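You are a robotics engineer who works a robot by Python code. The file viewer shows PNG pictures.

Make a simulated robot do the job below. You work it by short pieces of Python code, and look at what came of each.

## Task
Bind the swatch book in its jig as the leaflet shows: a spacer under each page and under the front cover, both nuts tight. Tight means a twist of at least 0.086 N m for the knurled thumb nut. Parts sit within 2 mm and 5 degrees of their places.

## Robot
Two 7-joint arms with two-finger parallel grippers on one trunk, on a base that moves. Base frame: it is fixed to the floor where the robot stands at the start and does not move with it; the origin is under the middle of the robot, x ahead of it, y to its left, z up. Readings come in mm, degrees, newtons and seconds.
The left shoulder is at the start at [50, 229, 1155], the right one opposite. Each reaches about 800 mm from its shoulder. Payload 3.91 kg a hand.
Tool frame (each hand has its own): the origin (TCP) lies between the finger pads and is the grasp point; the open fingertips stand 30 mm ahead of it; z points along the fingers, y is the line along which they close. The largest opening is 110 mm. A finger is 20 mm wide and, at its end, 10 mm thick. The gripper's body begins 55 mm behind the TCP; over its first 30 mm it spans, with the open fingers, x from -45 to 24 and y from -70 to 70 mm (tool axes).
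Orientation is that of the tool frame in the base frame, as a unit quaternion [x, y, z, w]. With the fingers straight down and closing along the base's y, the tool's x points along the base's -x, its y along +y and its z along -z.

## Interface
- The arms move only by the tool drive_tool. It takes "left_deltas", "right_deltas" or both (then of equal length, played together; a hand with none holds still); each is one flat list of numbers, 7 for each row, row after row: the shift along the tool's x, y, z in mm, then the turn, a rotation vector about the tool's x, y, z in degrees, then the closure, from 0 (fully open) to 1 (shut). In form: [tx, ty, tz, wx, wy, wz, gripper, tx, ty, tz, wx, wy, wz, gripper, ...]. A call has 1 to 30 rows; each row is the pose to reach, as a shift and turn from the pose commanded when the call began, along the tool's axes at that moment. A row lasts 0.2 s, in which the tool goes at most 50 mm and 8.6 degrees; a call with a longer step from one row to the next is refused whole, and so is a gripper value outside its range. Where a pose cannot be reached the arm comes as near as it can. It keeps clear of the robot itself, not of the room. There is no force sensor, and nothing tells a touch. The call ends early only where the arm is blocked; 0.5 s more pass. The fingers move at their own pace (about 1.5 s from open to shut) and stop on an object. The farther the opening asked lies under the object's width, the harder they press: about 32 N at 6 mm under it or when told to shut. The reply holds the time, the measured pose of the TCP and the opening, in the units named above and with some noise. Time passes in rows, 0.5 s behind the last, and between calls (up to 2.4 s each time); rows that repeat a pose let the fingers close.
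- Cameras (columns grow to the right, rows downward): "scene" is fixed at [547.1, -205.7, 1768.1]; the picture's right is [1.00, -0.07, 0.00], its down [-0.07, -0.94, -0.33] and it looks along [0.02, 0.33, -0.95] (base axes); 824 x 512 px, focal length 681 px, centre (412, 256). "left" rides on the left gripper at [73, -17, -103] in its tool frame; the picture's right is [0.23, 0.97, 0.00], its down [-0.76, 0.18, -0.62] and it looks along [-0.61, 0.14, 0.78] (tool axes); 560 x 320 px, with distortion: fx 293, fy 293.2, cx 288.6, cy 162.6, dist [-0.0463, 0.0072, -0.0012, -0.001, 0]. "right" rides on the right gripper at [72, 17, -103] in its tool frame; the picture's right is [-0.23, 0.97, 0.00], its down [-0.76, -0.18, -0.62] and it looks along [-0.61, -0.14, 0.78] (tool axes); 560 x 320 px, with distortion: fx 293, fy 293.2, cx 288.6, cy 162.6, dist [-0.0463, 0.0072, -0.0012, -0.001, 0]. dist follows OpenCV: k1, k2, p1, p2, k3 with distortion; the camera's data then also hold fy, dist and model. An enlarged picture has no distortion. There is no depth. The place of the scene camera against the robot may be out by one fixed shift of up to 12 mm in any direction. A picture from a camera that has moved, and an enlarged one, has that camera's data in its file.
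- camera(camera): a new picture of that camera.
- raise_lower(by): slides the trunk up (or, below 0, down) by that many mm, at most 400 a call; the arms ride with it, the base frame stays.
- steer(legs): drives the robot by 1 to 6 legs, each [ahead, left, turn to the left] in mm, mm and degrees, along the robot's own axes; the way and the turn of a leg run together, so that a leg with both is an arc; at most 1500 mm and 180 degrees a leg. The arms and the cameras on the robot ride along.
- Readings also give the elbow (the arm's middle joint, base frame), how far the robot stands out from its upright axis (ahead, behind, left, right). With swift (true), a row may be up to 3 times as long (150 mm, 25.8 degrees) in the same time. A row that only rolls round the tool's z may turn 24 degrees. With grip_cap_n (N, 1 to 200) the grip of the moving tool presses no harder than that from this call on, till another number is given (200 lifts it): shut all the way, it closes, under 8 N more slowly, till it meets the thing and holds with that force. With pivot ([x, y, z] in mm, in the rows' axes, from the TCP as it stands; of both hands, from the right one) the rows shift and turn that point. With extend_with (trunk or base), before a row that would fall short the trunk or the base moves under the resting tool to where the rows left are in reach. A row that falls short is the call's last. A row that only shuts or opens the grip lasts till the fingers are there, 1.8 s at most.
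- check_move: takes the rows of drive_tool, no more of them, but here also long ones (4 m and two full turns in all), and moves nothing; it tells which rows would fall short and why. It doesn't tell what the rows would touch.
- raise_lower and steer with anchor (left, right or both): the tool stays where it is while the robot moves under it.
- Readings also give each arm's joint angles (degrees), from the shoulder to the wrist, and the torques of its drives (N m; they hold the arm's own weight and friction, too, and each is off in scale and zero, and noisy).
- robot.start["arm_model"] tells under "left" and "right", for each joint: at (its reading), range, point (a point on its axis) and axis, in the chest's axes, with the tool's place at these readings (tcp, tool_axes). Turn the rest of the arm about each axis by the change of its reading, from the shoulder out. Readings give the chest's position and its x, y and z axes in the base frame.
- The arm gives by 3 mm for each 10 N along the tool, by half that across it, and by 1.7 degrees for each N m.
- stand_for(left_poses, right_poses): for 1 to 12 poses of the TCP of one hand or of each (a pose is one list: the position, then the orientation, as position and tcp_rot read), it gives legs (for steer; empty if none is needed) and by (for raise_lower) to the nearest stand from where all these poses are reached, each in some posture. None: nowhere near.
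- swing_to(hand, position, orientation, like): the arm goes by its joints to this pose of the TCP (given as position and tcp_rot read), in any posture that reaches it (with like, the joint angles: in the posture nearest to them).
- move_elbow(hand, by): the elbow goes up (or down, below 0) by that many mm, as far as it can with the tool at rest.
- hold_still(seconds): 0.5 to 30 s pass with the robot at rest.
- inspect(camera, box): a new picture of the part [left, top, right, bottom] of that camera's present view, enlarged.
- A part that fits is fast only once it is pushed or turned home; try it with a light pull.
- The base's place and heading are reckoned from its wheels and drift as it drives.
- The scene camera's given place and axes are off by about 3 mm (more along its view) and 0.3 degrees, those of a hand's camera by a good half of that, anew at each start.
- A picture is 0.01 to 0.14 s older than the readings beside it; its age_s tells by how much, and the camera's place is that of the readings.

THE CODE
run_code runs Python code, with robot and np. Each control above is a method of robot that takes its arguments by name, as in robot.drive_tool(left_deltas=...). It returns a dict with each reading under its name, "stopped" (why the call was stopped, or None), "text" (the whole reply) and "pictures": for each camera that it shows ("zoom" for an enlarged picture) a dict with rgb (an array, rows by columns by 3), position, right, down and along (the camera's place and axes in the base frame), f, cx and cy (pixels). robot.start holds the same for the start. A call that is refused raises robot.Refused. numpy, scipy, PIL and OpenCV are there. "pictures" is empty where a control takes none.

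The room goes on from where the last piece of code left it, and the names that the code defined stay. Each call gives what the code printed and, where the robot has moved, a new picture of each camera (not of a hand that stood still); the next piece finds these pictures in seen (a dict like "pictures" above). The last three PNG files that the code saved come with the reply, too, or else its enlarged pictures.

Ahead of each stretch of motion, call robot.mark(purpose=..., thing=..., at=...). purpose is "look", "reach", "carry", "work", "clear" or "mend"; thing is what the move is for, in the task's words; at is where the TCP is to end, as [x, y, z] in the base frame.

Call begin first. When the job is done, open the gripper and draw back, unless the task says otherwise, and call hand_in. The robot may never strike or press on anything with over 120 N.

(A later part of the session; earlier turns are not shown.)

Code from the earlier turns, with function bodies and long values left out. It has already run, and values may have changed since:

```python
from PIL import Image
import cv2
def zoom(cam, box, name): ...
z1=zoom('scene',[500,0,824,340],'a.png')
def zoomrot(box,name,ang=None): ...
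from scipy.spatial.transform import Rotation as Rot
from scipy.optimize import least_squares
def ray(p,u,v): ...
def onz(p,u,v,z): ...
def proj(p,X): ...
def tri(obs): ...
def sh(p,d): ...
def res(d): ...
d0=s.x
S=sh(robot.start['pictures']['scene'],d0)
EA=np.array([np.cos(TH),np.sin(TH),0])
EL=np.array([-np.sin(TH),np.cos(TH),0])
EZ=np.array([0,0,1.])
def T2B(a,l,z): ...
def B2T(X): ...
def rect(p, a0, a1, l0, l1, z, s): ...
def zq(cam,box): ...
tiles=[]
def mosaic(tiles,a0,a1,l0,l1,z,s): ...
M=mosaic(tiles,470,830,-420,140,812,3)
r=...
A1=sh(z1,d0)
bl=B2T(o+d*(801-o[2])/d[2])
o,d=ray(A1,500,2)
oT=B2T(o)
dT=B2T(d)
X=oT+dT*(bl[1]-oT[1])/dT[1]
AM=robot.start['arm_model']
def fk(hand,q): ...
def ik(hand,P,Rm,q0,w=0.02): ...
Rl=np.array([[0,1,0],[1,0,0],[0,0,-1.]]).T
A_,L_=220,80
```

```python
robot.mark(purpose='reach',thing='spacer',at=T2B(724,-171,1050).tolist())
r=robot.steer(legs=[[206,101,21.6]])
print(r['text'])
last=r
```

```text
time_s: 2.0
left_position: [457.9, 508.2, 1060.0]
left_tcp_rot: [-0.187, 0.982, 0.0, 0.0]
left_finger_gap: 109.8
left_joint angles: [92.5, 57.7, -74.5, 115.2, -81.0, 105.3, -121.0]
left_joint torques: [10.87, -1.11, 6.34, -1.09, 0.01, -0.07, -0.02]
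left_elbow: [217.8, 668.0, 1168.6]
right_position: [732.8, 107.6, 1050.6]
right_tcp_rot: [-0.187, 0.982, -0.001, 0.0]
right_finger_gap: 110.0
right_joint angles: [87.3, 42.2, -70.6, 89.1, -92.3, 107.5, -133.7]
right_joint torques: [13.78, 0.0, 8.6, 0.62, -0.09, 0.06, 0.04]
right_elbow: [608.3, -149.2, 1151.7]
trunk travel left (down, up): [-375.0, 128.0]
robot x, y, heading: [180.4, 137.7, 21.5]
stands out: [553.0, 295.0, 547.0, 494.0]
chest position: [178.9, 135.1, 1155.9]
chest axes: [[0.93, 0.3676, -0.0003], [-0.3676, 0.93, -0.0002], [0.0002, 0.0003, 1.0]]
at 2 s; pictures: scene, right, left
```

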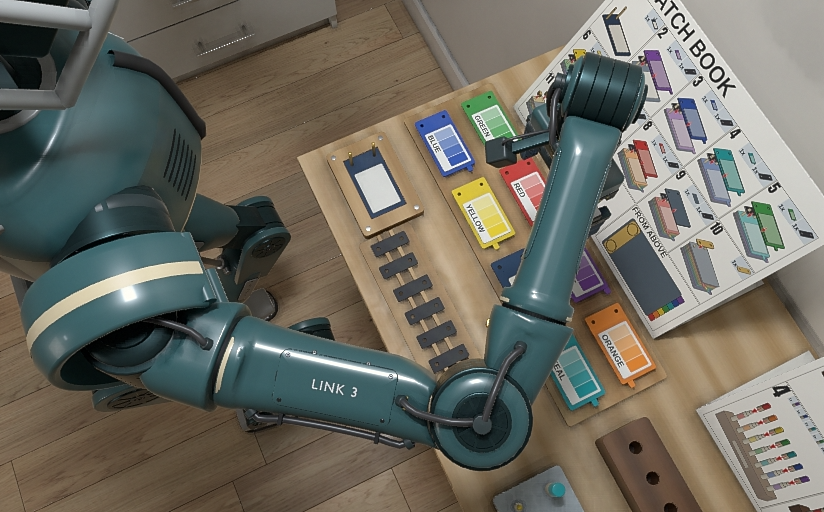

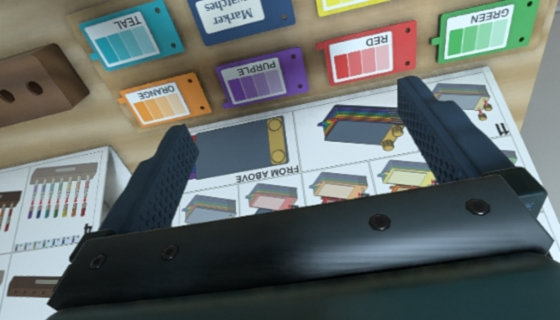

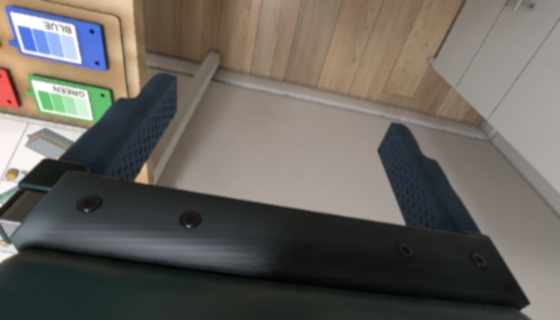

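```python
from scipy.ndimage import map_coordinates, gaussian_filter
def m2t(x,y): return np.array([830-y/3,140-x/3])
raw={'green':[(164,94),(164,208)],'red':[(554,94),(554,208)],'purple':[(944,94),(944,208)],'orange':[(1334,94),(1334,208)],
'blue':[(164,340),(164,454)],'yellow':[(554,340),(554,454)],'cover':[(944,339),(944,453)],'teal':[(1334,340),(1334,454)],
's0':[(636,783),(637,897)],'s1':[(744,792),(745,906)],'s2':[(864,780),(865,894)],'s3':[(978,778),(979,892)],'s4':[(1092,777),(1093,891)],'s5':[(1206,776),(1207,890)],'s6':[(1320,774),(1321,888)],'s7':[(1434,773),(1435,887)],'brass':[(1530,761),(1531,875)]}
def samp(p,X):
    sh_=X.shape[:-1];uv=proj(p,X.reshape(-1,3))-0.5
    im=p['rgb'].astype(np.float32)
    return np.stack([map_coordinates(im[...,c],[uv[:,1],uv[:,0]],order=1,mode='nearest') for c in range(3)],-1).reshape(*sh_,3)
def fitcirc(p,C,r0=2.85,search=2.0,ex=EA,ey=EL,dr=0.8):
    # finds a circle of radius ~r0 near C in the plane (ex,ey); returns centre, radius, rms, score
    s=0.1;n=int((search+r0+1.5)/s);g=np.arange(-n,n+1)*s
    im=samp(p,C+g[:,None,None]*ex+g[None,:,None]*ey)
    im=gaussian_filter(im,(1.2,1.2,0))
    g0=np.gradient(im,axis=0);g1=np.gradient(im,axis=1)
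    th=np.linspace(0,2*np.pi,72,endpoint=False);cs,sn=np.cos(th),np.sin(th)
    m=int(search/s);best=None
    ii,jj=np.meshgrid(np.arange(-m,m+1),np.arange(-m,m+1),indexing='ij')
    I=np.rint(n+ii[...,None]+r0/s*cs).astype(int);J=np.rint(n+jj[...,None]+r0/s*sn).astype(int)
    sc=np.sqrt(np.linalg.norm(g0[I,J]*cs[:,None]+g1[I,J]*sn[:,None],axis=-1)).mean(-1)
    k=np.unravel_index(sc.argmax(),sc.shape);c=np.array([ii[k],jj[k]])*s;r=r0
    for w in (dr,0.45):
        rr=r+np.arange(-w,w+1e-6,0.025)
        I=n+(c[0]+rr[None]*cs[:,None])/s;J=n+(c[1]+rr[None]*sn[:,None])/s
        pr=np.stack([map_coordinates(im[...,ch],[I,J],order=3) for ch in range(3)],-1)
        gr=np.linalg.norm(np.gradient(pr,axis=1),axis=-1)
        e=rr[gr.argmax(1)];P=c+np.stack([e*cs,e*sn],1)
        f=least_squares(lambda x:np.linalg.norm(P-x[:2],axis=1)-x[2],[*c,r],loss='cauchy',f_scale=0.06)
        c,r=f.x[:2],f.x[2]
    return C+c[0]*ex+c[1]*ey,r,float(np.median(np.abs(f.fun))),float(sc.max())
def inside(p,X,m=25):
    u,v=proj(p,X)[0];H,W=p['rgb'].shape[:2];return m<u<W-m and m<v<H-m
MAP={}
for k,v in raw.items():
    hs=[]
    for x,y in v:
        C=T2B(*m2t(x,y),812);o=[fitcirc(p,C) for p in tiles if inside(p,C)]
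        hs.append(np.mean([a[0] for a in o],0));rr=np.mean([a[1] for a in o])
    MAP[k]=np.array(hs);t=B2T(MAP[k]);print(k,t[0,:2],t[1,:2],round(np.linalg.norm(t[0]-t[1]),2),round(rr,2),round(o[0][2],3))
def zoomat(cam,full,X,half=28):
    u,v=proj(full,X)[0];H,W=full['rgb'].shape[:2]
    hw=half*W/H
    l=int(np.clip(u-hw,0,W-2*hw));t=int(np.clip(v-half,0,H-2*half))
    return zq(cam,[l,t,l+int(2*hw),t+2*half])
F=seen['right'];im=F['rgb'].copy()
for k in MAP:
    for u,v in proj(F,MAP[k]): cv2.circle(im,(int(u),int(v)),1,(255,0,255),-1)
Image.fromarray(im).resize((1120,640)).save('a.png')
fa=zoom('right',[140,112,238,168],'b.png');fb=zoom('right',[360,64,458,120],'c.png')
```

```text
green [798.7   85.28] [760.69  85.25] 38.01 2.84 0.024
red [798.66 -44.86] [760.66 -44.88] 38.0 2.87 0.024
purple [ 798.63 -174.9 ] [ 760.66 -174.91] 37.96 2.86 0.025
orange [ 798.64 -304.81] [ 760.69 -304.84] 37.95 2.85 0.024
blue [716.71  85.23] [678.72  85.2 ] 37.99 2.87 0.028
yellow [716.71 -44.88] [678.74 -44.91] 37.98 2.83 0.019
cover [ 717.01 -174.66] [ 679.02 -174.68] 38.0 2.88 0.027
teal [ 716.73 -304.87] [ 678.77 -304.9 ] 37.96 2.85 0.021
s0 [569.1  -71.94] [531.14 -72.4 ] 37.96 2.88 0.024
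s1 [ 565.89 -108.06] [ 527.89 -108.52] 38.0 2.88 0.026
s2 [ 570.03 -147.97] [ 532.06 -148.42] 37.97 2.89 0.02
s3 [ 570.47 -185.97] [ 532.51 -186.44] 37.96 2.88 0.025
s4 [ 570.93 -223.95] [ 532.97 -224.41] 37.96 2.89 0.027
s5 [ 571.4  -261.93] [ 533.43 -262.4 ] 37.97 2.87 0.024
s6 [ 571.84 -299.9 ] [ 533.9  -300.37] 37.95 2.89 0.025
s7 [ 572.31 -337.87] [ 534.34 -338.35] 37.97 2.89 0.025
brass [ 576.41 -370.02] [ 538.47 -370.49] 37.95 3.02 0.027
b.png (318, 560, 3) {'position': array([ 659.7,   95.4, 1153.6]), 'right': array([-0.15,  0.99,  0.  ]), 'down': array([0.77, 0.11, 0.62]), 'along': array([ 0.62,  0.09, -0.78]), 'f': 1647.3, 'cx': 844.5, 'cy': 287.1, 'age_s': 0.033}
c.png (318, 560, 3) {'position': array([ 659.7,   95.4, 1153.6]), 'right': array([-0.15,  0.99,  0.  ]), 'down': array([0.77, 0.11, 0.62]), 'along': array([ 0.62,  0.09, -0.78]), 'f': 1615.2, 'cx': -394.7, 'cy': 553.5, 'age_s': 0.033}
at 2 s; pictures: a.png, b.png, c.png
```

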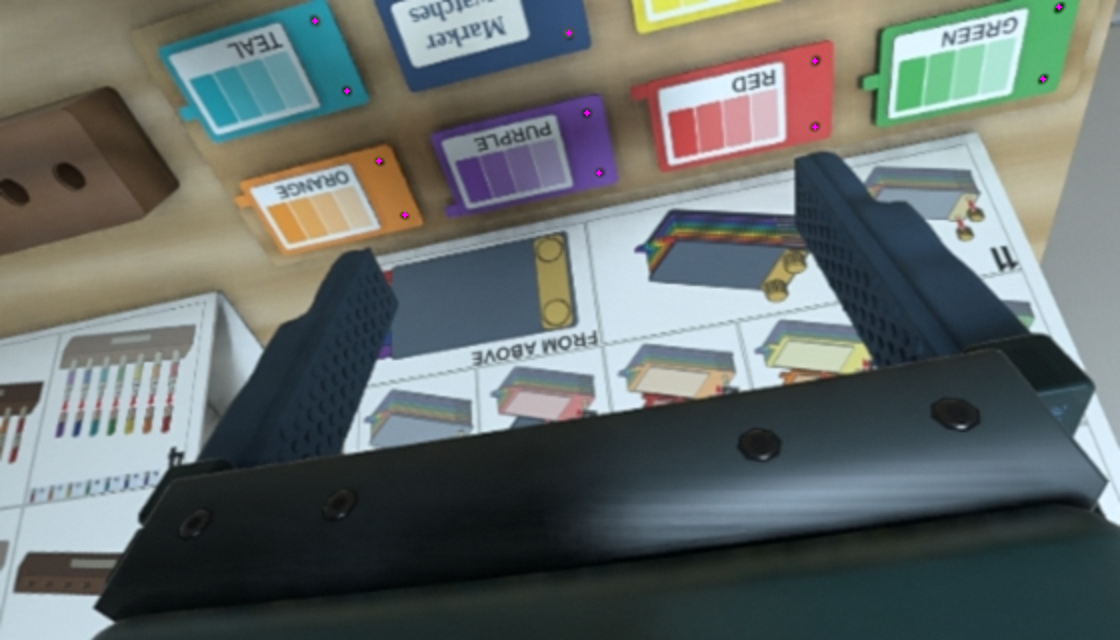

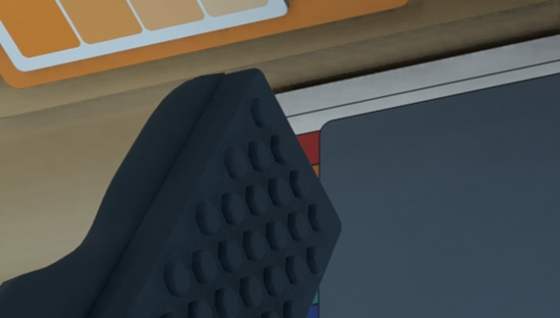

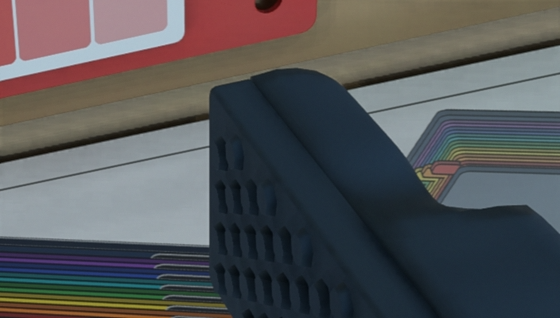

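```python
def Rcam(p):
    R=np.stack([p['right'],p['down'],p['along']],1);u,_,vt=np.linalg.svd(R);return u@vt
R0=np.array(AM['right']['tool_axes']).T
p0=robot.start['pictures']['right']
RC=R0.T@Rcam(p0)   # camera axes in tool frame (as given)
print(np.round(RC.T,4).tolist())
print('mount',R0.T@(p0['position']-(np.array(AM['right']['tcp'])+[0,0,1155])))
TC=np.array([72.,17,-103])
def toolcam(p):
    q=dict(p);q['position']=TC.copy();q['right'],q['down'],q['along']=RC.T;return q
def ony(p,u,v,y):
    o,d=ray(p,u,v); return o+d*(y-o[1])/d[1]
for p,u,v,y in [(fa,260,67,-55),(fa,342,228,-55),(fb,210,87,55),(fb,211,274,55)]:
    print(ony(toolcam(p),u,v,y),onz(toolcam(p),u,v,30))
print(seen['left']['position'],seen['right']['position'])
OBS=[]
def observe(F,keys,cam='right',show=False):
    out=[]
    for k in keys:
        for j in range(2):
            X=MAP[k][j]
            if not inside(F,X,6): continue
            z=zoomat(cam,F,X)
            C,r_,e,sc=fitcirc(z,X,r0=3.0 if k=='brass' else 2.87,search=3.0)
            ok=e<0.06 and abs(r_-2.9)<0.25
            if show: print(k,j,B2T(C-X)[:2],round(r_,2),round(e,3),round(sc,2),ok)
            if ok:
                o,d=ray(z,*proj(z,C)[0]);out.append((k,j,Rcam(z).T@d))
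    return out
ob=observe(F,['green','red','purple','orange','teal','cover'],show=True)
def pnp(F,ob):
    R=Rcam(F);P=np.array([MAP[k][j] for k,j,_ in ob]);D=np.array([d for *_,d in ob])
    def f(x):
        c=(P-F['position']-x[:3])@(Rot.from_rotvec(x[3:]/300).as_matrix()@R)
        return ((c[:,:2]/c[:,2:]-D[:,:2]/D[:,2:])*c[:,2:]).ravel()
    s=least_squares(f,np.zeros(6));return B2T(s.x[:3]),np.degrees(B2T(s.x[3:])/300),np.abs(s.fun).max()
print(pnp(F,ob));OBS.append((F,ob,last))
```

```text
[[-0.2281, 0.9736, 0.0005], [-0.7627, -0.1784, -0.6217], [-0.6052, -0.1422, 0.7833]]
mount [  72.8    16.51 -104.4 ]
[  6.44 -55.    31.45] [  7.15 -54.22  30.  ]
[-12.55 -55.    30.98] [-11.93 -54.47  30.  ]
[ 6.73 55.   30.65] [ 7.04 54.82 30.  ]
[-11.67  55.    30.43] [-11.41  54.88  30.  ]
[ 397.   466.3 1165.3] [ 659.7   95.4 1153.6]
green 0 [0.25 0.46] 2.83 0.023 4.91 True
red 0 [0.26 0.32] 2.86 0.025 4.57 True
red 1 [0.26 0.4 ] 2.86 0.003 4.41 True
purple 0 [0.27 0.27] 2.87 0.023 3.96 True
purple 1 [0.22 0.3 ] 2.86 0.002 3.7 True
orange 0 [0.3  0.24] 2.83 0.023 4.16 True
orange 1 [0.23 0.29] 2.84 0.001 4.05 True
teal 0 [0.24 0.17] 2.84 0.004 3.79 True
teal 1 [0.19 0.18] 2.86 0.003 4.23 True
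cover 0 [0.13 0.  ] 2.86 0.027 3.33 True
(array([-0.29,  0.16, -0.27]), array([-0.06, -0.02, -0.02]), np.float64(0.21740635447673468))
at 2 s; pictures: 058_zoom.png, 059_zoom.png, 060_zoom.png
```

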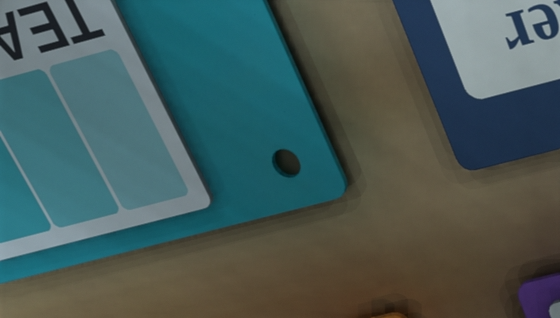

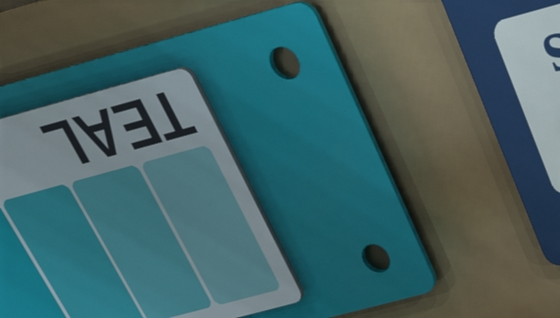

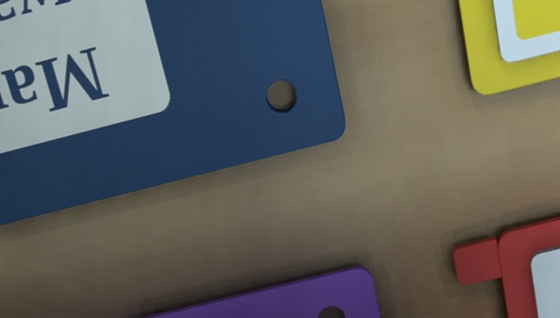

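```python
def Rtool(yaw=0.):
    # fingers down, tool x = table-left turned by yaw (deg, ccw from above)
    return Rot.from_rotvec([0,0,np.radians(yaw)]).as_matrix()@np.stack([EL,EA,-EZ],1)
def yawof(R): x=B2T(R[:,0]); return np.degrees(np.arctan2(-x[0],x[1]))
cmd=dict(P=np.array([733.3,107.4,1050.4]),R=Rot.from_rotvec([0,0,np.radians(21.55)]).as_matrix()@R0,g=0.0)
def G(gap): return float(np.clip(1-gap/110,0,1))
def rows_of(poses):
    out=[]
    for P,R,g in poses:
        out+=list(cmd['R'].T@(P-cmd['P']))+list(np.degrees(Rot.from_matrix(cmd['R'].T@R).as_rotvec()))+[g]
    return [float(round(x,4)) for x in out]
LOG=[]
def play(poses,**kw):
    global last
    for i in range(0,len(poses),30):
        ch=poses[i:i+30]
        r=robot.drive_tool(right_deltas=rows_of(ch),**kw);last=r
        cmd['P'],cmd['R'],cmd['g']=ch[-1][0].copy(),ch[-1][1].copy(),ch[-1][2]
        Rm=Rot.from_quat(r['right_tcp_rot']).as_matrix()
        LOG.append((dict(cmd),r))
        print('t',r['time_s'],'cmd',B2T(cmd['P']),'err',B2T(np.array(r['right_position'])-cmd['P']),'rot',np.degrees(B2T(Rot.from_matrix(Rm@cmd['R'].T).as_rotvec())),'gap',r['right_finger_gap'],'stop',r['stopped'])
        if r['stopped']: print(r['text']); raise RuntimeError('stopped')
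    return r
def ease(t): return t*t*(3-2*t)
def curve(ctrl,R1,g1,start=None,vmax=40.,rmax=8.0,nmin=2,gwin=(0,0.8),rwin=(0,1)):
    # Bezier from the start pose through control points, eased in time
    P0,Ra,g0=start or (cmd['P'],cmd['R'],cmd['g'])
    C=np.array([P0]+list(ctrl));n=len(C)-1
    from scipy.special import comb
    u=np.linspace(0,1,400);B=np.stack([comb(n,i)*u**i*(1-u)**(n-i) for i in range(n+1)],1)@C
    s=np.r_[0,np.cumsum(np.linalg.norm(np.diff(B,axis=0),axis=1))];Ls=s[-1]
    rv=Rot.from_matrix(R1@Ra.T).as_rotvec();ang=np.degrees(np.linalg.norm(rv))
    N=int(max(nmin,np.ceil(1.5*Ls/vmax),np.ceil(1.5*ang/rmax/(rwin[1]-rwin[0]))))
    out=[]
    for i in range(1,N+1):
        t=i/N;e=ease(t)
        P=np.array([np.interp(e*Ls,s,B[:,k]) for k in range(3)]) if Ls>1e-6 else C[-1].copy()
        er=ease(np.clip((t-rwin[0])/(rwin[1]-rwin[0]),0,1))
        eg=np.clip((t-gwin[0])/(gwin[1]-gwin[0]),0,1)
        out.append((P,Rot.from_rotvec(rv*er).as_matrix()@Ra,float(g0+(g1-g0)*eg)))
    return out
def partpose(k):
    a,b=B2T(MAP[k]);c=(a+b)/2;d=a-b
    return c,np.degrees(np.arctan2(d[1],d[0]))
c,yw=partpose('s0');print(c,yw)
tgt=T2B(c[0],c[1],875)
ps=curve([tgt+[0,0,70],tgt],Rtool(yw),G(70),vmax=45,rmax=8.3)
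print(len(ps));print(robot.check_move(right_deltas=rows_of(ps))['text'])
```

```text
[550.12 -72.17 812.  ] 0.6903003088548543
17
every row is in reach
at 2 s; pictures: scene
```

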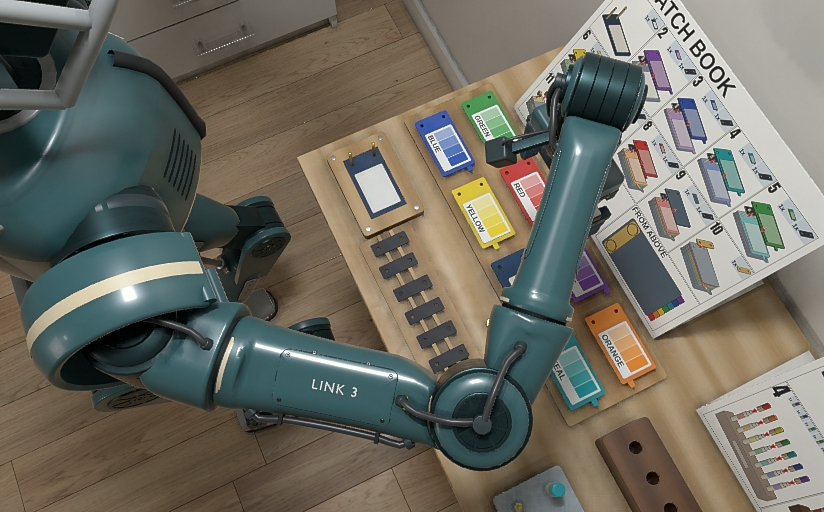

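```python
robot.mark(purpose='reach',thing='spacer',at=tgt.tolist())
r=play(ps);print(r['right_joint angles'],r['right_elbow'],r['chest position'])
```

```text
t 5.7 cmd [550.12 -72.17 875.  ] err [ 1.89  0.32 -0.5 ] rot [-0.   -0.   -0.02] gap 70.1 stop None
[69.6, 43.4, -87.0, 125.8, -108.4, 89.7, -8.5] [593.0, -159.1, 1072.2] [179.2, 135.3, 1155.6]
at 6 s; pictures: scene, right
```

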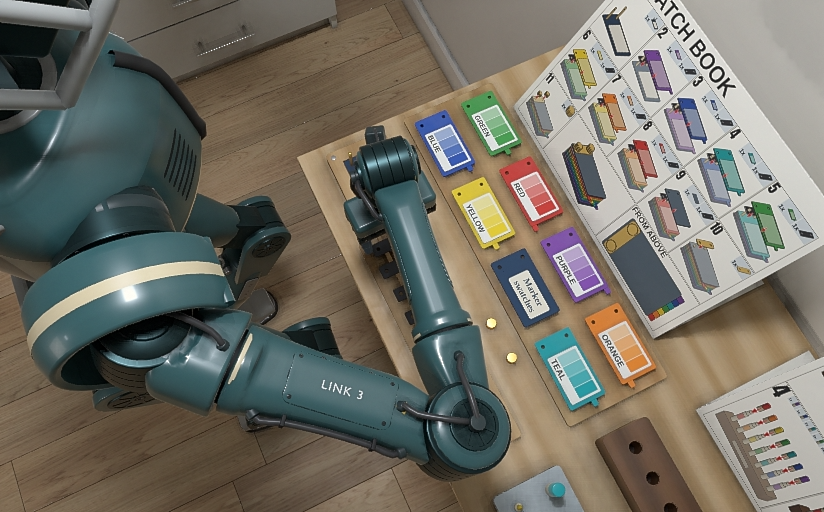

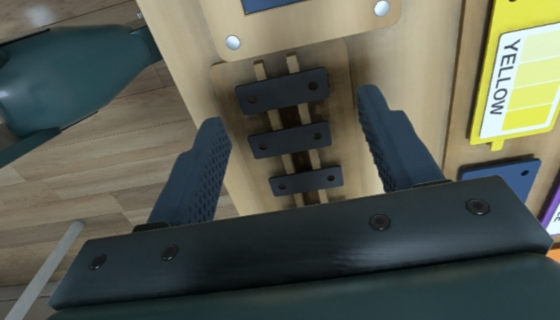

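```python
F=seen['right']
ob=observe(F,['s0','s1','s2','cover'],show=True);print(pnp(F,ob));OBS.append((F,ob,last))
print('cam rel cmd',cmd['R'].T@(F['position']-cmd['P']),np.degrees(Rot.from_matrix(Rcam(F)@(cmd['R']@RC).T).as_rotvec()))
za=zoom('right',[225,48,345,118],'a.png');zb=zoom('right',[180,100,278,156],'b.png');zc=zoom('right',[320,70,418,126],'c.png')
```

```text
s0 0 [-3.71 -3.77] 2.93 0.013 0.94 True
s0 1 [-3.49 -3.16] 2.55 0.083 1.06 False
s1 0 [-3.38 -3.42] 2.37 0.125 1.36 False
s1 1 [-3.53 -3.03] 2.36 0.089 1.13 False
s2 0 [2.49 3.27] 2.88 0.156 1.23 False
s2 1 [-3.4  -2.16] 2.84 0.131 1.04 False
cover 0 [2.32 2.81] 2.87 0.161 1.0 False
cover 1 [2.49 0.34] 2.59 0.173 1.07 False
(array([ 2.71,  2.29, -1.05]), array([ 0.29, -0.29,  0.13]), np.float64(6.380653972962421e-09))
cam rel cmd [  71.75   17.68 -103.4 ] [-0.19 -0.12 -0.04]
a.png (318, 560, 3) {'position': array([527.2, 208.5, 978.4]), 'right': array([0.99, 0.16, 0.  ]), 'down': array([ 0.12, -0.77,  0.62]), 'along': array([ 0.1 , -0.62, -0.78]), 'f': 1317.8, 'cx': 295.8, 'cy': 518.7, 'age_s': 0.029}
b.png (318, 560, 3) {'position': array([527.2, 208.5, 978.4]), 'right': array([0.99, 0.16, 0.  ]), 'down': array([ 0.12, -0.77,  0.62]), 'along': array([ 0.1 , -0.62, -0.78]), 'f': 1654.9, 'cx': 618.5, 'cy': 355.1, 'age_s': 0.029}
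c.png (318, 560, 3) {'position': array([527.2, 208.5, 978.4]), 'right': array([0.99, 0.16, 0.  ]), 'down': array([ 0.12, -0.77,  0.62]), 'along': array([ 0.1 , -0.62, -0.78]), 'f': 1632.4, 'cx': -173.1, 'cy': 521.9, 'age_s': 0.029}
at 6 s; pictures: a.png, b.png, c.png
```

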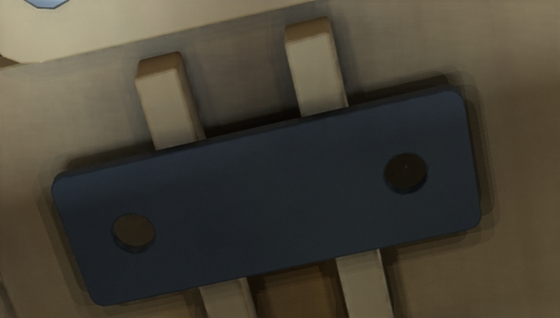

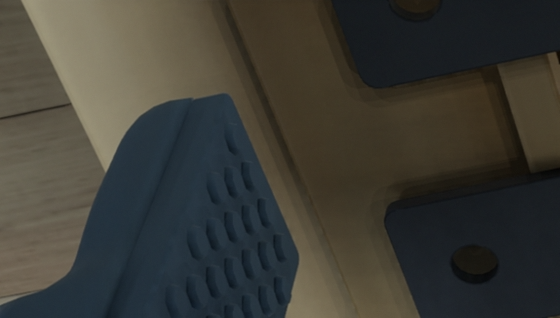

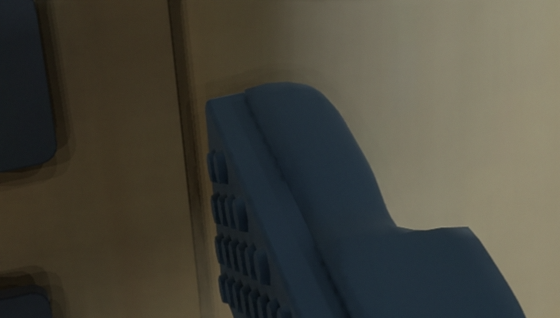

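```python
def bright(im,g=0.5):
    im=im.astype(np.float32);return np.clip(255*(im/np.percentile(im,99.5))**g,0,255).astype(np.uint8)
def observe(F,keys,cam='right',show=False,off=np.zeros(3),search=3.0):
    out=[]
    for k in keys:
        for j in range(len(MAP[k])):
            X=MAP[k][j]+off
            if not inside(F,X,6): continue
            z=zoomat(cam,F,X)
            r0=RAD.get(k,2.87)
            C,r_,e,sc=fitcirc(z,X,r0=r0,search=search,dr=0.5)
            ok=e<0.06 and abs(r_-r0)<0.15
            if show: print(k,j,B2T(C-MAP[k][j])[:2],round(r_,2),round(e,3),round(sc,2),ok)
            if ok:
                o,d=ray(z,*proj(z,C)[0]);out.append((k,j,Rcam(z).T@d))
    return out
RAD={'brass':3.0,'screw':3.8}
sc_=[]
for x,y in [(138,657),(138,897),(529,657),(529,897)]:
    C=T2B(*m2t(x,y),812);o=[fitcirc(p,C,r0=3.8) for p in tiles if inside(p,C)];print([(B2T(a[0]),round(a[1],2),round(a[2],3)) for a in o]);sc_.append(np.mean([a[0] for a in o],0))
MAP['screw']=np.array(sc_)
ob=observe(F,['s0','s1','s2','cover','screw'],show=True,off=T2B(-3.7,-3.7,0),search=2.0);print(pnp(F,ob));OBS[-1]=(F,ob,last)
Image.fromarray(bright(rect(za,510,585,-95,-45,812,14))).save('a.png')
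Image.fromarray(bright(za['rgb'])).resize((1120,636)).save('b.png')
for p,u,v,y in [(zb,229,92,-35),(zb,300,259,-35),(zc,205,101,35)]:
    print(ony(toolcam(p),u,v,y),onz(toolcam(p),u,v,30))
```

```text
[(array([611.02,  94.18, 812.  ]), np.float64(3.81), 0.054), (array([611.03,  94.18, 812.  ]), np.float64(3.81), 0.079)]
[(array([530.94,  94.11, 812.  ]), np.float64(3.8), 0.061)]
[(array([611.08, -36.34, 812.  ]), np.float64(3.62), 0.026), (array([611.08, -36.35, 812.  ]), np.float64(3.62), 0.046), (array([611.08, -36.34, 812.  ]), np.float64(3.62), 0.028), (array([611.06, -36.34, 812.  ]), np.float64(3.62), 0.04)]
[(array([530.97, -36.4 , 812.  ]), np.float64(3.59), 0.027)]
s0 0 [-3.72 -3.78] 2.93 0.025 2.66 True
s0 1 [-3.9  -3.76] 3.03 0.071 1.85 False
s1 0 [-3.81 -3.89] 2.92 0.023 2.78 True
s1 1 [-3.84 -3.77] 3.01 0.027 2.29 True
s2 0 [-3.77 -3.98] 2.9 0.001 3.29 True
s2 1 [-3.87 -3.93] 3.01 0.027 2.14 True
cover 0 [-2.48 -5.57] 2.87 0.024 4.13 True
cover 1 [-4.45 -4.82] 2.68 0.163 1.11 False
screw 2 [-3.44 -4.69] 3.67 0.029 5.13 True
screw 3 [-4.48 -4.75] 3.78 0.047 5.43 True
(array([ 6.16,  5.87, -1.53]), array([-0.61,  0.73, -0.08]), np.float64(0.627422999042823))
[  6.77 -35.    30.71] [  7.12 -34.72  30.  ]
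[-12.21 -35.    30.45] [-11.93 -34.83  30.  ]
[ 7.77 35.   28.38] [ 6.97 35.22 30.  ]
at 6 s; pictures: a.png, b.png
```

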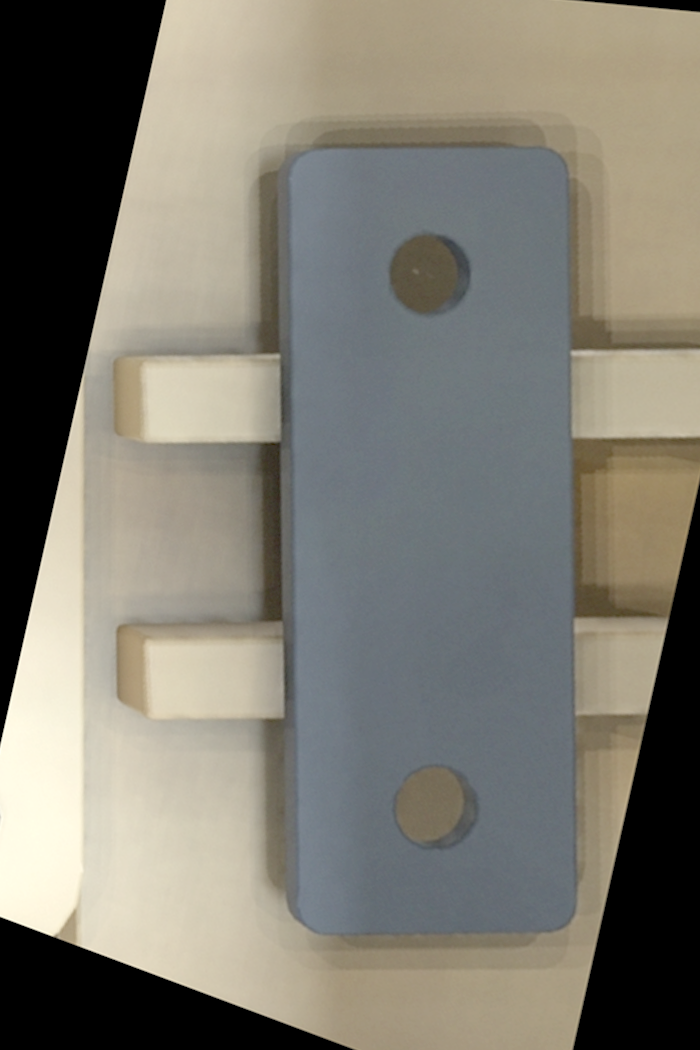

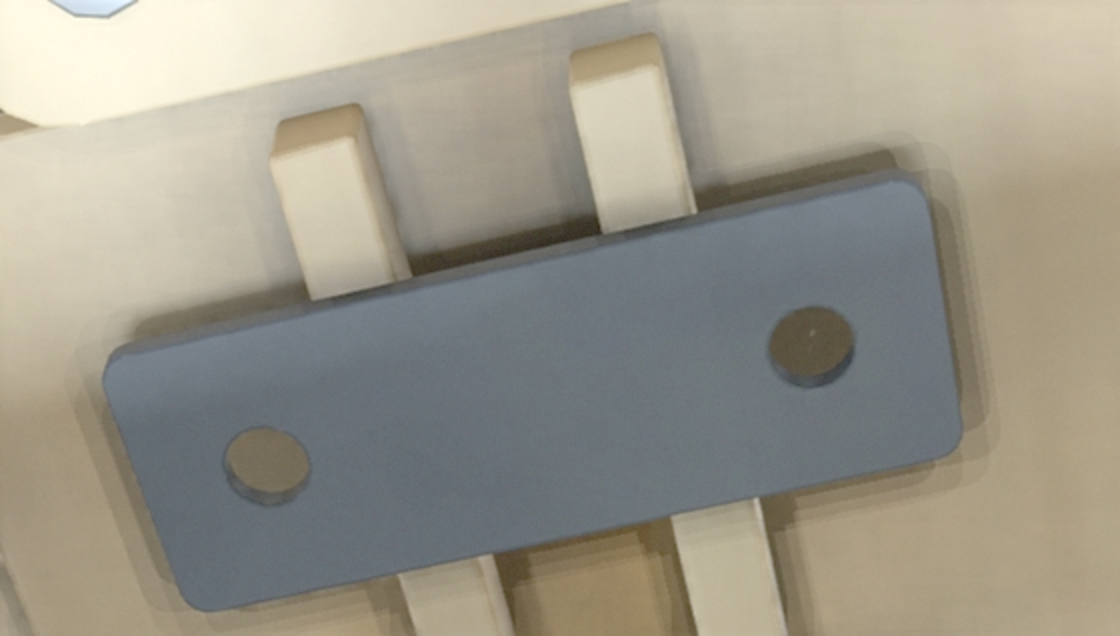

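```python
TCv=np.array([74.4,17.0,-103.6])
OFF=T2B(4.5,1.15,-0.2)   # true (map) minus commanded
c,yw=partpose('s0')
tgt=T2B(c[0],c[1],838.3)-OFF
robot.mark(purpose='reach',thing='spacer',at=tgt.tolist())
ps=curve([tgt+[0,0,18],tgt],Rtool(yw),G(70),vmax=14)
ps+=[(tgt,Rtool(yw),1.0)]
r=play(ps,grip_cap_n=16)
F=robot.camera(camera='right')['pictures']['right']
za=zoom('right',[205,60,385,165],'a.png');Image.fromarray(bright(za['rgb'])).resize((1120,636)).save('a.png')
```

```text
t 8.4 cmd [545.62 -73.32 838.5 ] err [ 0.58  0.65 -0.9 ] rot [0.   0.   0.14] gap 55.8 stop None
a.png (318, 560, 3) {'position': array([523.9, 206.1, 941.2]), 'right': array([0.99, 0.16, 0.  ]), 'down': array([ 0.13, -0.77,  0.62]), 'along': array([ 0.1 , -0.62, -0.78]), 'f': 880.0, 'cx': 259.9, 'cy': 310.8, 'age_s': 0.033}
at 8 s; pictures: scene, right, a.png
```

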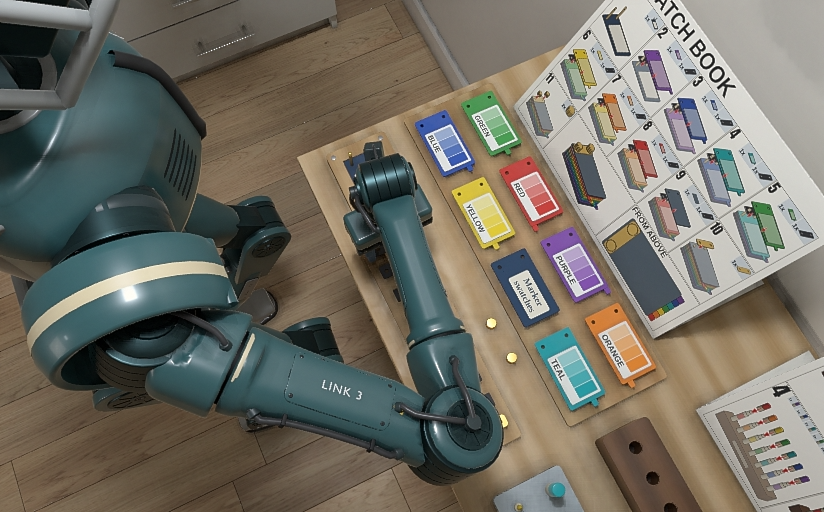

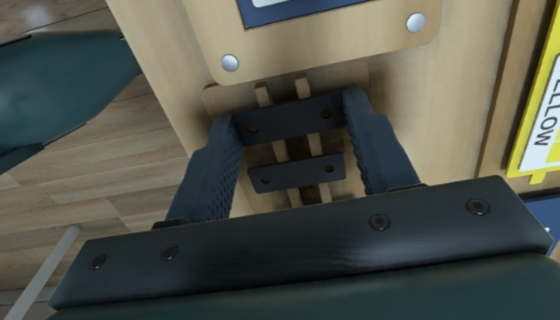

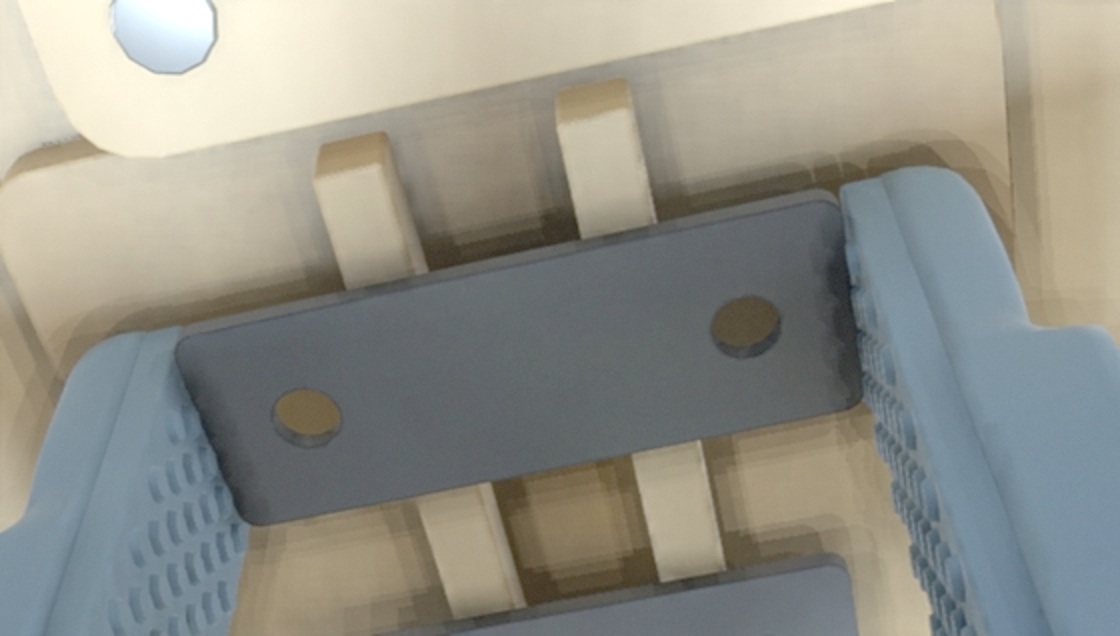

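```python
def vcam(p):
    q=dict(p);q['position']=TCv.copy();q['right'],q['down'],q['along']=RC.T;return q
def fithole(p,C,ex,ey,t=2.0,r0=2.87,search=2.0,dbg=None):
    up=np.cross(ex,ey);v=p['position']-C
    if v@up<0: up=-up
    dl=np.array([v@ex,v@ey])*t/(v@up+t)
    s=0.1;n=int((search+r0+2.0)/s);g=np.arange(-n,n+1)*s
    im0=np.sqrt(samp(p,C+g[:,None,None]*ex+g[None,:,None]*ey))
    im=gaussian_filter(im0,(1.2,1.2,0))
    g0=np.gradient(im,axis=0);g1=np.gradient(im,axis=1)
    th=np.linspace(0,2*np.pi,90,endpoint=False);N=np.stack([np.cos(th),np.sin(th)],1)
    cosd=N@dl/max(np.linalg.norm(dl),1e-6)
    top=cosd>0.1;bot=cosd<-0.4
    N2=np.r_[N[top],N[bot]];O2=np.r_[np.zeros((top.sum(),2)),np.tile(dl,(bot.sum(),1))]
    m=int(search/s);ii,jj=np.meshgrid(np.arange(-m,m+1),np.arange(-m,m+1),indexing='ij')
    Pn=(O2+r0*N2)/s
    I=np.rint(n+ii[...,None]+Pn[:,0]).astype(int);J=np.rint(n+jj[...,None]+Pn[:,1]).astype(int)
    sc=np.sqrt(np.linalg.norm(g0[I,J]*N2[:,0,None]+g1[I,J]*N2[:,1,None],axis=-1)).mean(-1)
    k=np.unravel_index(sc.argmax(),sc.shape);c=np.array([ii[k],jj[k]])*s;r=r0
    for w in (0.4,0.3):
        rr=r+np.arange(-w,w+1e-6,0.0125)
        Q=c+O2[:,None]+rr[None,:,None]*N2[:,None]
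        pr=np.stack([map_coordinates(im[...,ch],[n+Q[...,0]/s,n+Q[...,1]/s],order=3) for ch in range(3)],-1)
        gr=np.linalg.norm(np.gradient(pr,axis=1),axis=-1)
        P=c+rr[gr.argmax(1)][:,None]*N2
        f=least_squares(lambda x:np.linalg.norm(P-x[:2],axis=1)-x[2],[*c,r],loss='cauchy',f_scale=0.05)
        c,r=f.x[:2],f.x[2]
    if dbg is not None:
        d=cv2.resize(np.clip(im0/im0.max()*255,0,255).astype(np.uint8),None,fx=2,fy=2,interpolation=cv2.INTER_CUBIC)
        for q in (c+O2+r*N2)[::3]: cv2.circle(d,(int((n+q[1]/s)*2+1),int((n+q[0]/s)*2+1)),1,(255,0,255),-1)
        dbg.append(cv2.resize(d,(280,280)))
    return C+c[0]*ex+c[1]*ey,r,float(np.median(np.abs(f.fun)))
X_,Y_,Z_=np.eye(3)
def held(x0,z0=26.3,t=2.0,r0=2.87,search=2.5,dbg=None,F=None):
    F=F or robot.camera(camera='right')['pictures']['right']
    V=vcam(F);zs_=[vcam(zoomat('right',V,np.array([x0,y,z0]))) for y in (19,-19)]
    H=[np.array([x0,y,z0]) for y in (19,-19)]
    o=[fithole(z,h,X_,Y_,t,r0,search,dbg) for z,h in zip(zs_,H)]
    H=np.array([a[0] for a in o]);k=38/np.linalg.norm(H[0]-H[1]);H=TCv+(H-TCv)*k
    c=H.mean(0);d=H[0]-H[1];yaw=np.degrees(np.arctan2(-d[0],d[1]))
    print('held centre',c,'rot about tool z',round(yaw,2),'r',[round(a[1]*k,2) for a in o],'e',[round(a[2],3) for a in o])
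    return H
dbg=[];H=held(0,dbg=dbg)
# pose of tool from s1 holes
def locate(keys,Pguess,Rg,F=None,dbg=None,search=2.5,t=2.0):
    F=F or robot.camera(camera='right')['pictures']['right']
    def wc(p):
        q=dict(p);q['position']=Pguess+Rg@TCv;q['right'],q['down'],q['along']=(Rg@RC).T;return q
    W=wc(F);out=[]
    for k in keys:
        for j,X in enumerate(MAP[k]):
            if not inside(W,X,6): continue
            z=wc(zoomat('right',W,X))
            if k=='screw': C,r_,e,_=fitcirc(z,X,r0=3.65,search=search,dr=0.4)
            else: C,r_,e=fithole(z,X,EA,EL,t,RAD.get(k,2.87),search,dbg)
            print(k,j,B2T(C-X)[:2],round(r_,2),round(e,3))
            out.append((k,j,RC@(Rcam(z).T@ray(z,*proj(z,C)[0])[1]),e))
    return out
o1=locate(['s1','screw'],cmd['P']+OFF,cmd['R'],dbg=dbg)
Image.fromarray(np.hstack(dbg)).save('a.png')
for p in tiles:
    if inside(p,T2B(571,72,830),100): Image.fromarray(rect(p,535,615,55,105,812,12)).save('b.png');TP=p
```

```text
held centre [ 0.59 -0.17 25.42] rot about tool z -0.28 r [np.float64(2.87), np.float64(2.84)] e [0.025, 0.012]
s1 0 [-0.02  0.14] 2.84 0.024
s1 1 [-0.07  0.34] 2.97 0.027
screw 2 [ 0.67 -0.96] 3.72 0.026
screw 3 [-0.75 -0.89] 3.79 0.053
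at 8 s; pictures: a.png, b.png
```

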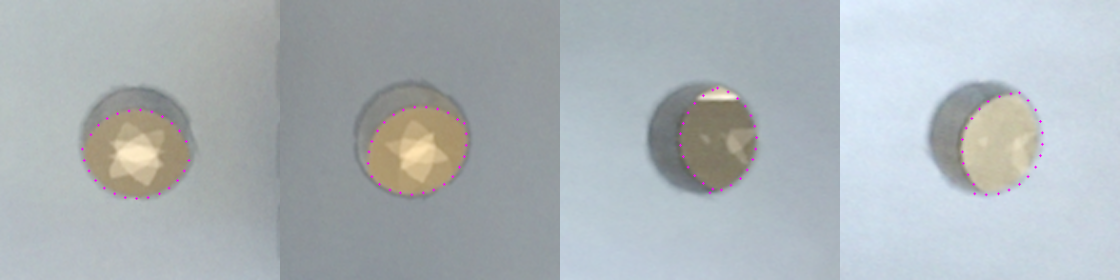

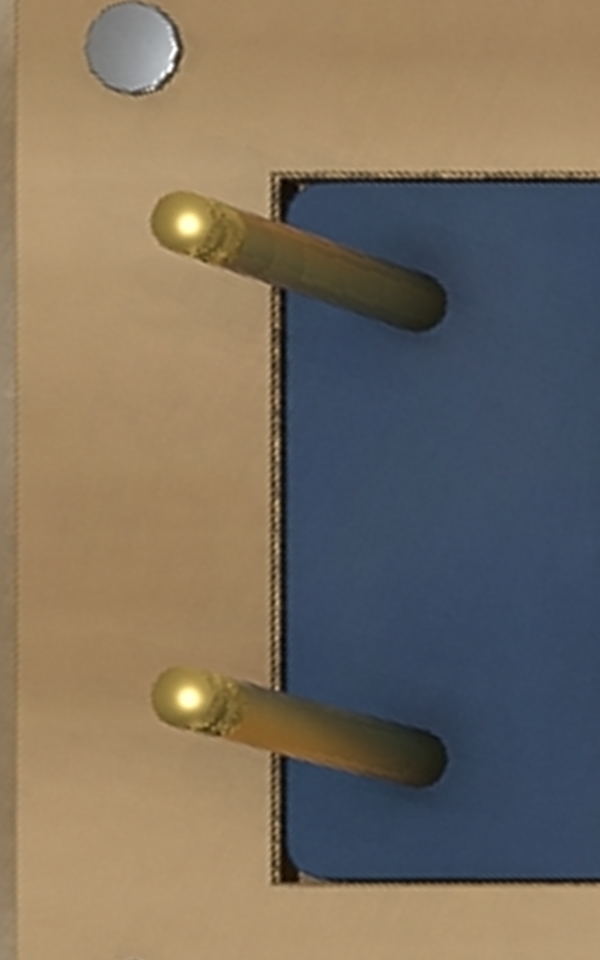

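```python
POST=T2B(570.8,70.0,0)
tgt=POST+T2B(0.17,-0.6,908)-OFF
robot.mark(purpose='carry',thing='spacer',at=tgt.tolist())
ps=curve([cmd['P']+[0,0,55],tgt+T2B(0,-90,5),tgt],Rtool(0.0),1.0,vmax=36,rwin=(0.3,1))
r=play(ps);print(r['right_joint angles'],r['right_elbow'])
za=zoom('right',[195,15,385,150],'a.png');Image.fromarray(bright(za['rgb'],0.7)).resize((1120,636)).save('a.png')
```

```text
t 10.5 cmd [566.47  68.25 908.2 ] err [-1.77  0.6  -1.1 ] rot [-0.16  0.03  0.32] gap 55.8 stop None
[74.3, 15.3, -85.4, 109.2, -104.2, 95.4, 2.4] [606.7, -5.6, 1073.2]
a.png (318, 560, 3) {'position': array([ 489.1,  345.1, 1011.2]), 'right': array([ 0.99,  0.15, -0.  ]), 'down': array([ 0.12, -0.77,  0.62]), 'along': array([ 0.09, -0.62, -0.78]), 'f': 680.0, 'cx': 276.2, 'cy': 347.4, 'age_s': 0.02}
at 10 s; pictures: scene, right, a.png
```

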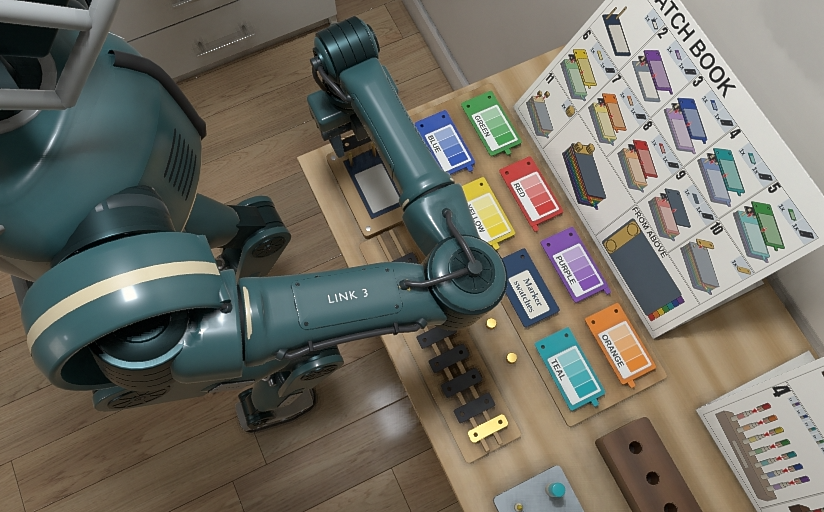

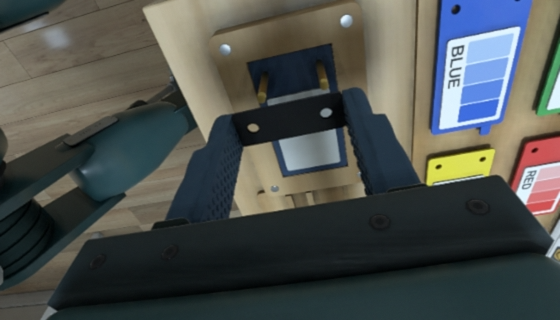

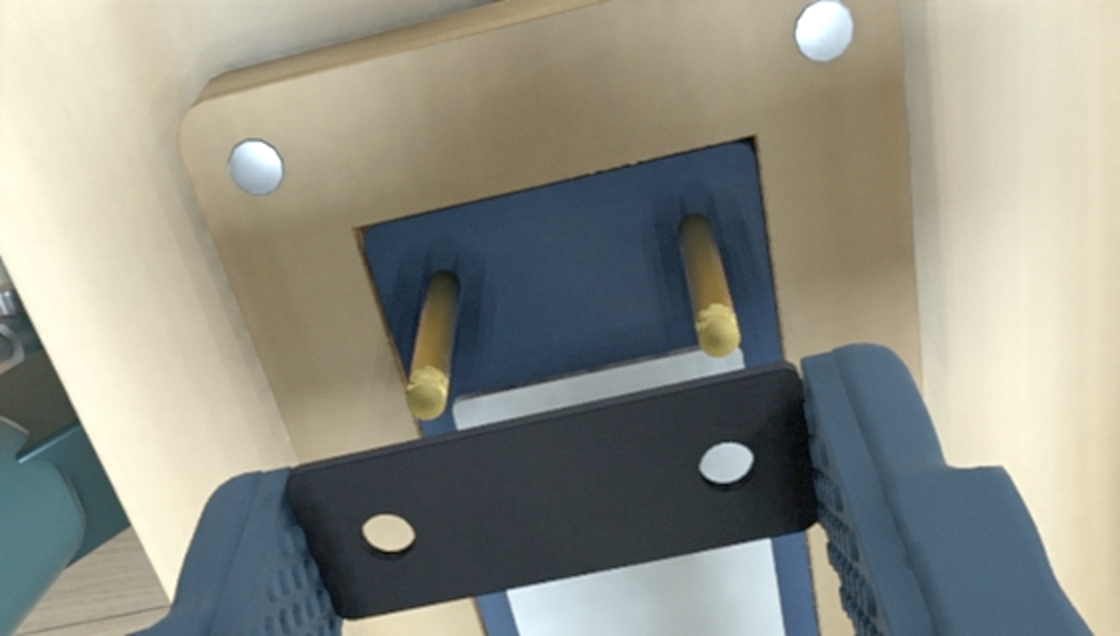

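```python
def fitarc(p,C,up,r0=2.5,search=2.0,span=80,sign=1,dbg=None):
    # silhouette arc of a sphere near C, on the side toward sign*up
    d=C-p['position'];d/=np.linalg.norm(d);ex=sign*(up-(up@d)*d);ex/=np.linalg.norm(ex);ey=np.cross(d,ex)
    s=0.1;n=int((search+r0+2.0)/s);g=np.arange(-n,n+1)*s
    im0=np.sqrt(samp(p,C+g[:,None,None]*ex+g[None,:,None]*ey));im=gaussian_filter(im0,(1.2,1.2,0))
    g0=np.gradient(im,axis=0);g1=np.gradient(im,axis=1)
    th=np.radians(np.linspace(-span,span,50));N=np.stack([np.cos(th),np.sin(th)],1)
    m=int(search/s);ii,jj=np.meshgrid(np.arange(-m,m+1),np.arange(-m,m+1),indexing='ij')
    I=np.rint(n+ii[...,None]+r0/s*N[:,0]).astype(int);J=np.rint(n+jj[...,None]+r0/s*N[:,1]).astype(int)
    sc=np.sqrt(np.linalg.norm(g0[I,J]*N[:,0,None]+g1[I,J]*N[:,1,None],axis=-1)).mean(-1)
    k=np.unravel_index(sc.argmax(),sc.shape);c=np.array([ii[k],jj[k]])*s;r=r0
    for w in (0.4,0.3):
        rr=r+np.arange(-w,w+1e-6,0.0125);Q=c+rr[None,:,None]*N[:,None]
        pr=np.stack([map_coordinates(im[...,ch],[n+Q[...,0]/s,n+Q[...,1]/s],order=3) for ch in range(3)],-1)
        gr=np.linalg.norm(np.gradient(pr,axis=1),axis=-1);P=c+rr[gr.argmax(1)][:,None]*N
        f=least_squares(lambda x:np.linalg.norm(P-x[:2],axis=1)-x[2],[*c,r],loss='cauchy',f_scale=0.05);c,r=f.x[:2],f.x[2]
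    if dbg is not None:
        d_=cv2.resize(np.clip(im0/im0.max()*255,0,255).astype(np.uint8),None,fx=2,fy=2,interpolation=cv2.INTER_CUBIC)
        for q in (c+r*N)[::3]: cv2.circle(d_,(int((n+q[1]/s)*2+1),int((n+q[0]/s)*2+1)),1,(255,0,255),-1)
        dbg.append(cv2.resize(d_,(280,280)))
    return C+c[0]*ex+c[1]*ey,r,float(np.median(np.abs(f.fun)))
F=seen['right'];dbg=[]
H=held(0.6,25.4,dbg=dbg)
V=vcam(F);tips=[]
for y in (19,-19):
    C=np.array([0.6,y,58.]);z=vcam(zoomat('right',V,C));o=fitarc(z,C,-Z_,search=3,dbg=dbg);print(o);tips.append(o[0])
tips=np.array(tips);k=38/np.linalg.norm(tips[0]-tips[1]);tips=TCv+(tips-TCv)*k;print(tips,k)
bases=[]
for y in (19,-19):
    C=np.array([0.6,y,95.]);z=vcam(zoomat('right',V,C));o=fitarc(z,C,-Z_,sign=-1,search=3,dbg=dbg);print(o);bases.append(o[0])
bases=np.array(bases);k=38/np.linalg.norm(bases[0]-bases[1]);bases=TCv+(bases-TCv)*k;print(bases,k)
Image.fromarray(np.hstack(dbg)).save('a.png')
o2=locate(['screw','blue','yellow','red'],cmd['P']+OFF,cmd['R'])
print('cam rel cmd',cmd['R'].T@(F['position']-cmd['P']),np.degrees(B2T(Rot.from_matrix(Rcam(F)@(cmd['R']@RC).T).as_rotvec())))
zoom('scene',[305,110,425,190],'b.png');
```

```text
held centre [ 0.61 -0.16 25.38] rot about tool z -0.22 r [np.float64(2.89), np.float64(2.9)] e [0.012, 0.013]
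(array([ 0.62, 21.07, 57.98]), np.float64(2.604958267787506), 0.013554432689154572)
(array([  0.57, -17.21,  58.38]), np.float64(2.604113659070526), 0.014323305897794292)
[[  1.17  21.04  56.78]
 [  1.12 -16.95  57.18]] 0.9925395851453229
(array([ 0.35, 21.09, 94.89]), np.float64(2.546839269677087), 0.036448016204093214)
(array([  0.56, -17.41,  95.27]), np.float64(2.503827472788054), 0.043252825249783244)
[[  1.32  21.04  92.28]
 [  1.53 -16.96  92.67]] 0.9868883530074115
screw 0 [ 2.62 -1.62] 3.73 0.027
screw 1 [ 1.4  -1.07] 3.65 0.027
screw 2 [ 1.41 -2.47] 3.67 0.129
screw 3 [ 0.83 -1.99] 3.85 0.046
blue 1 [ 3.04 -0.54] 2.83 0.006
yellow 0 [ 2.38 -1.17] 2.83 0.015
yellow 1 [ 2.16 -0.94] 2.86 0.021
red 1 [ 2.72 -1.51] 2.89 0.014
cam rel cmd [  72.57   15.32 -103.  ] [-0.12  0.07  0.4 ]
b.png (512, 824, 3) {'position': array([ 547.1, -205.7, 1768.1]), 'right': array([ 1.  , -0.07,  0.  ]), 'down': array([-0.07, -0.94, -0.33]), 'along': array([ 0.02,  0.33, -0.95]), 'f': 4361.3, 'cx': 712.8, 'cy': 934.4, 'age_s': 0.022}
at 10 s; pictures: a.png, b.png
```

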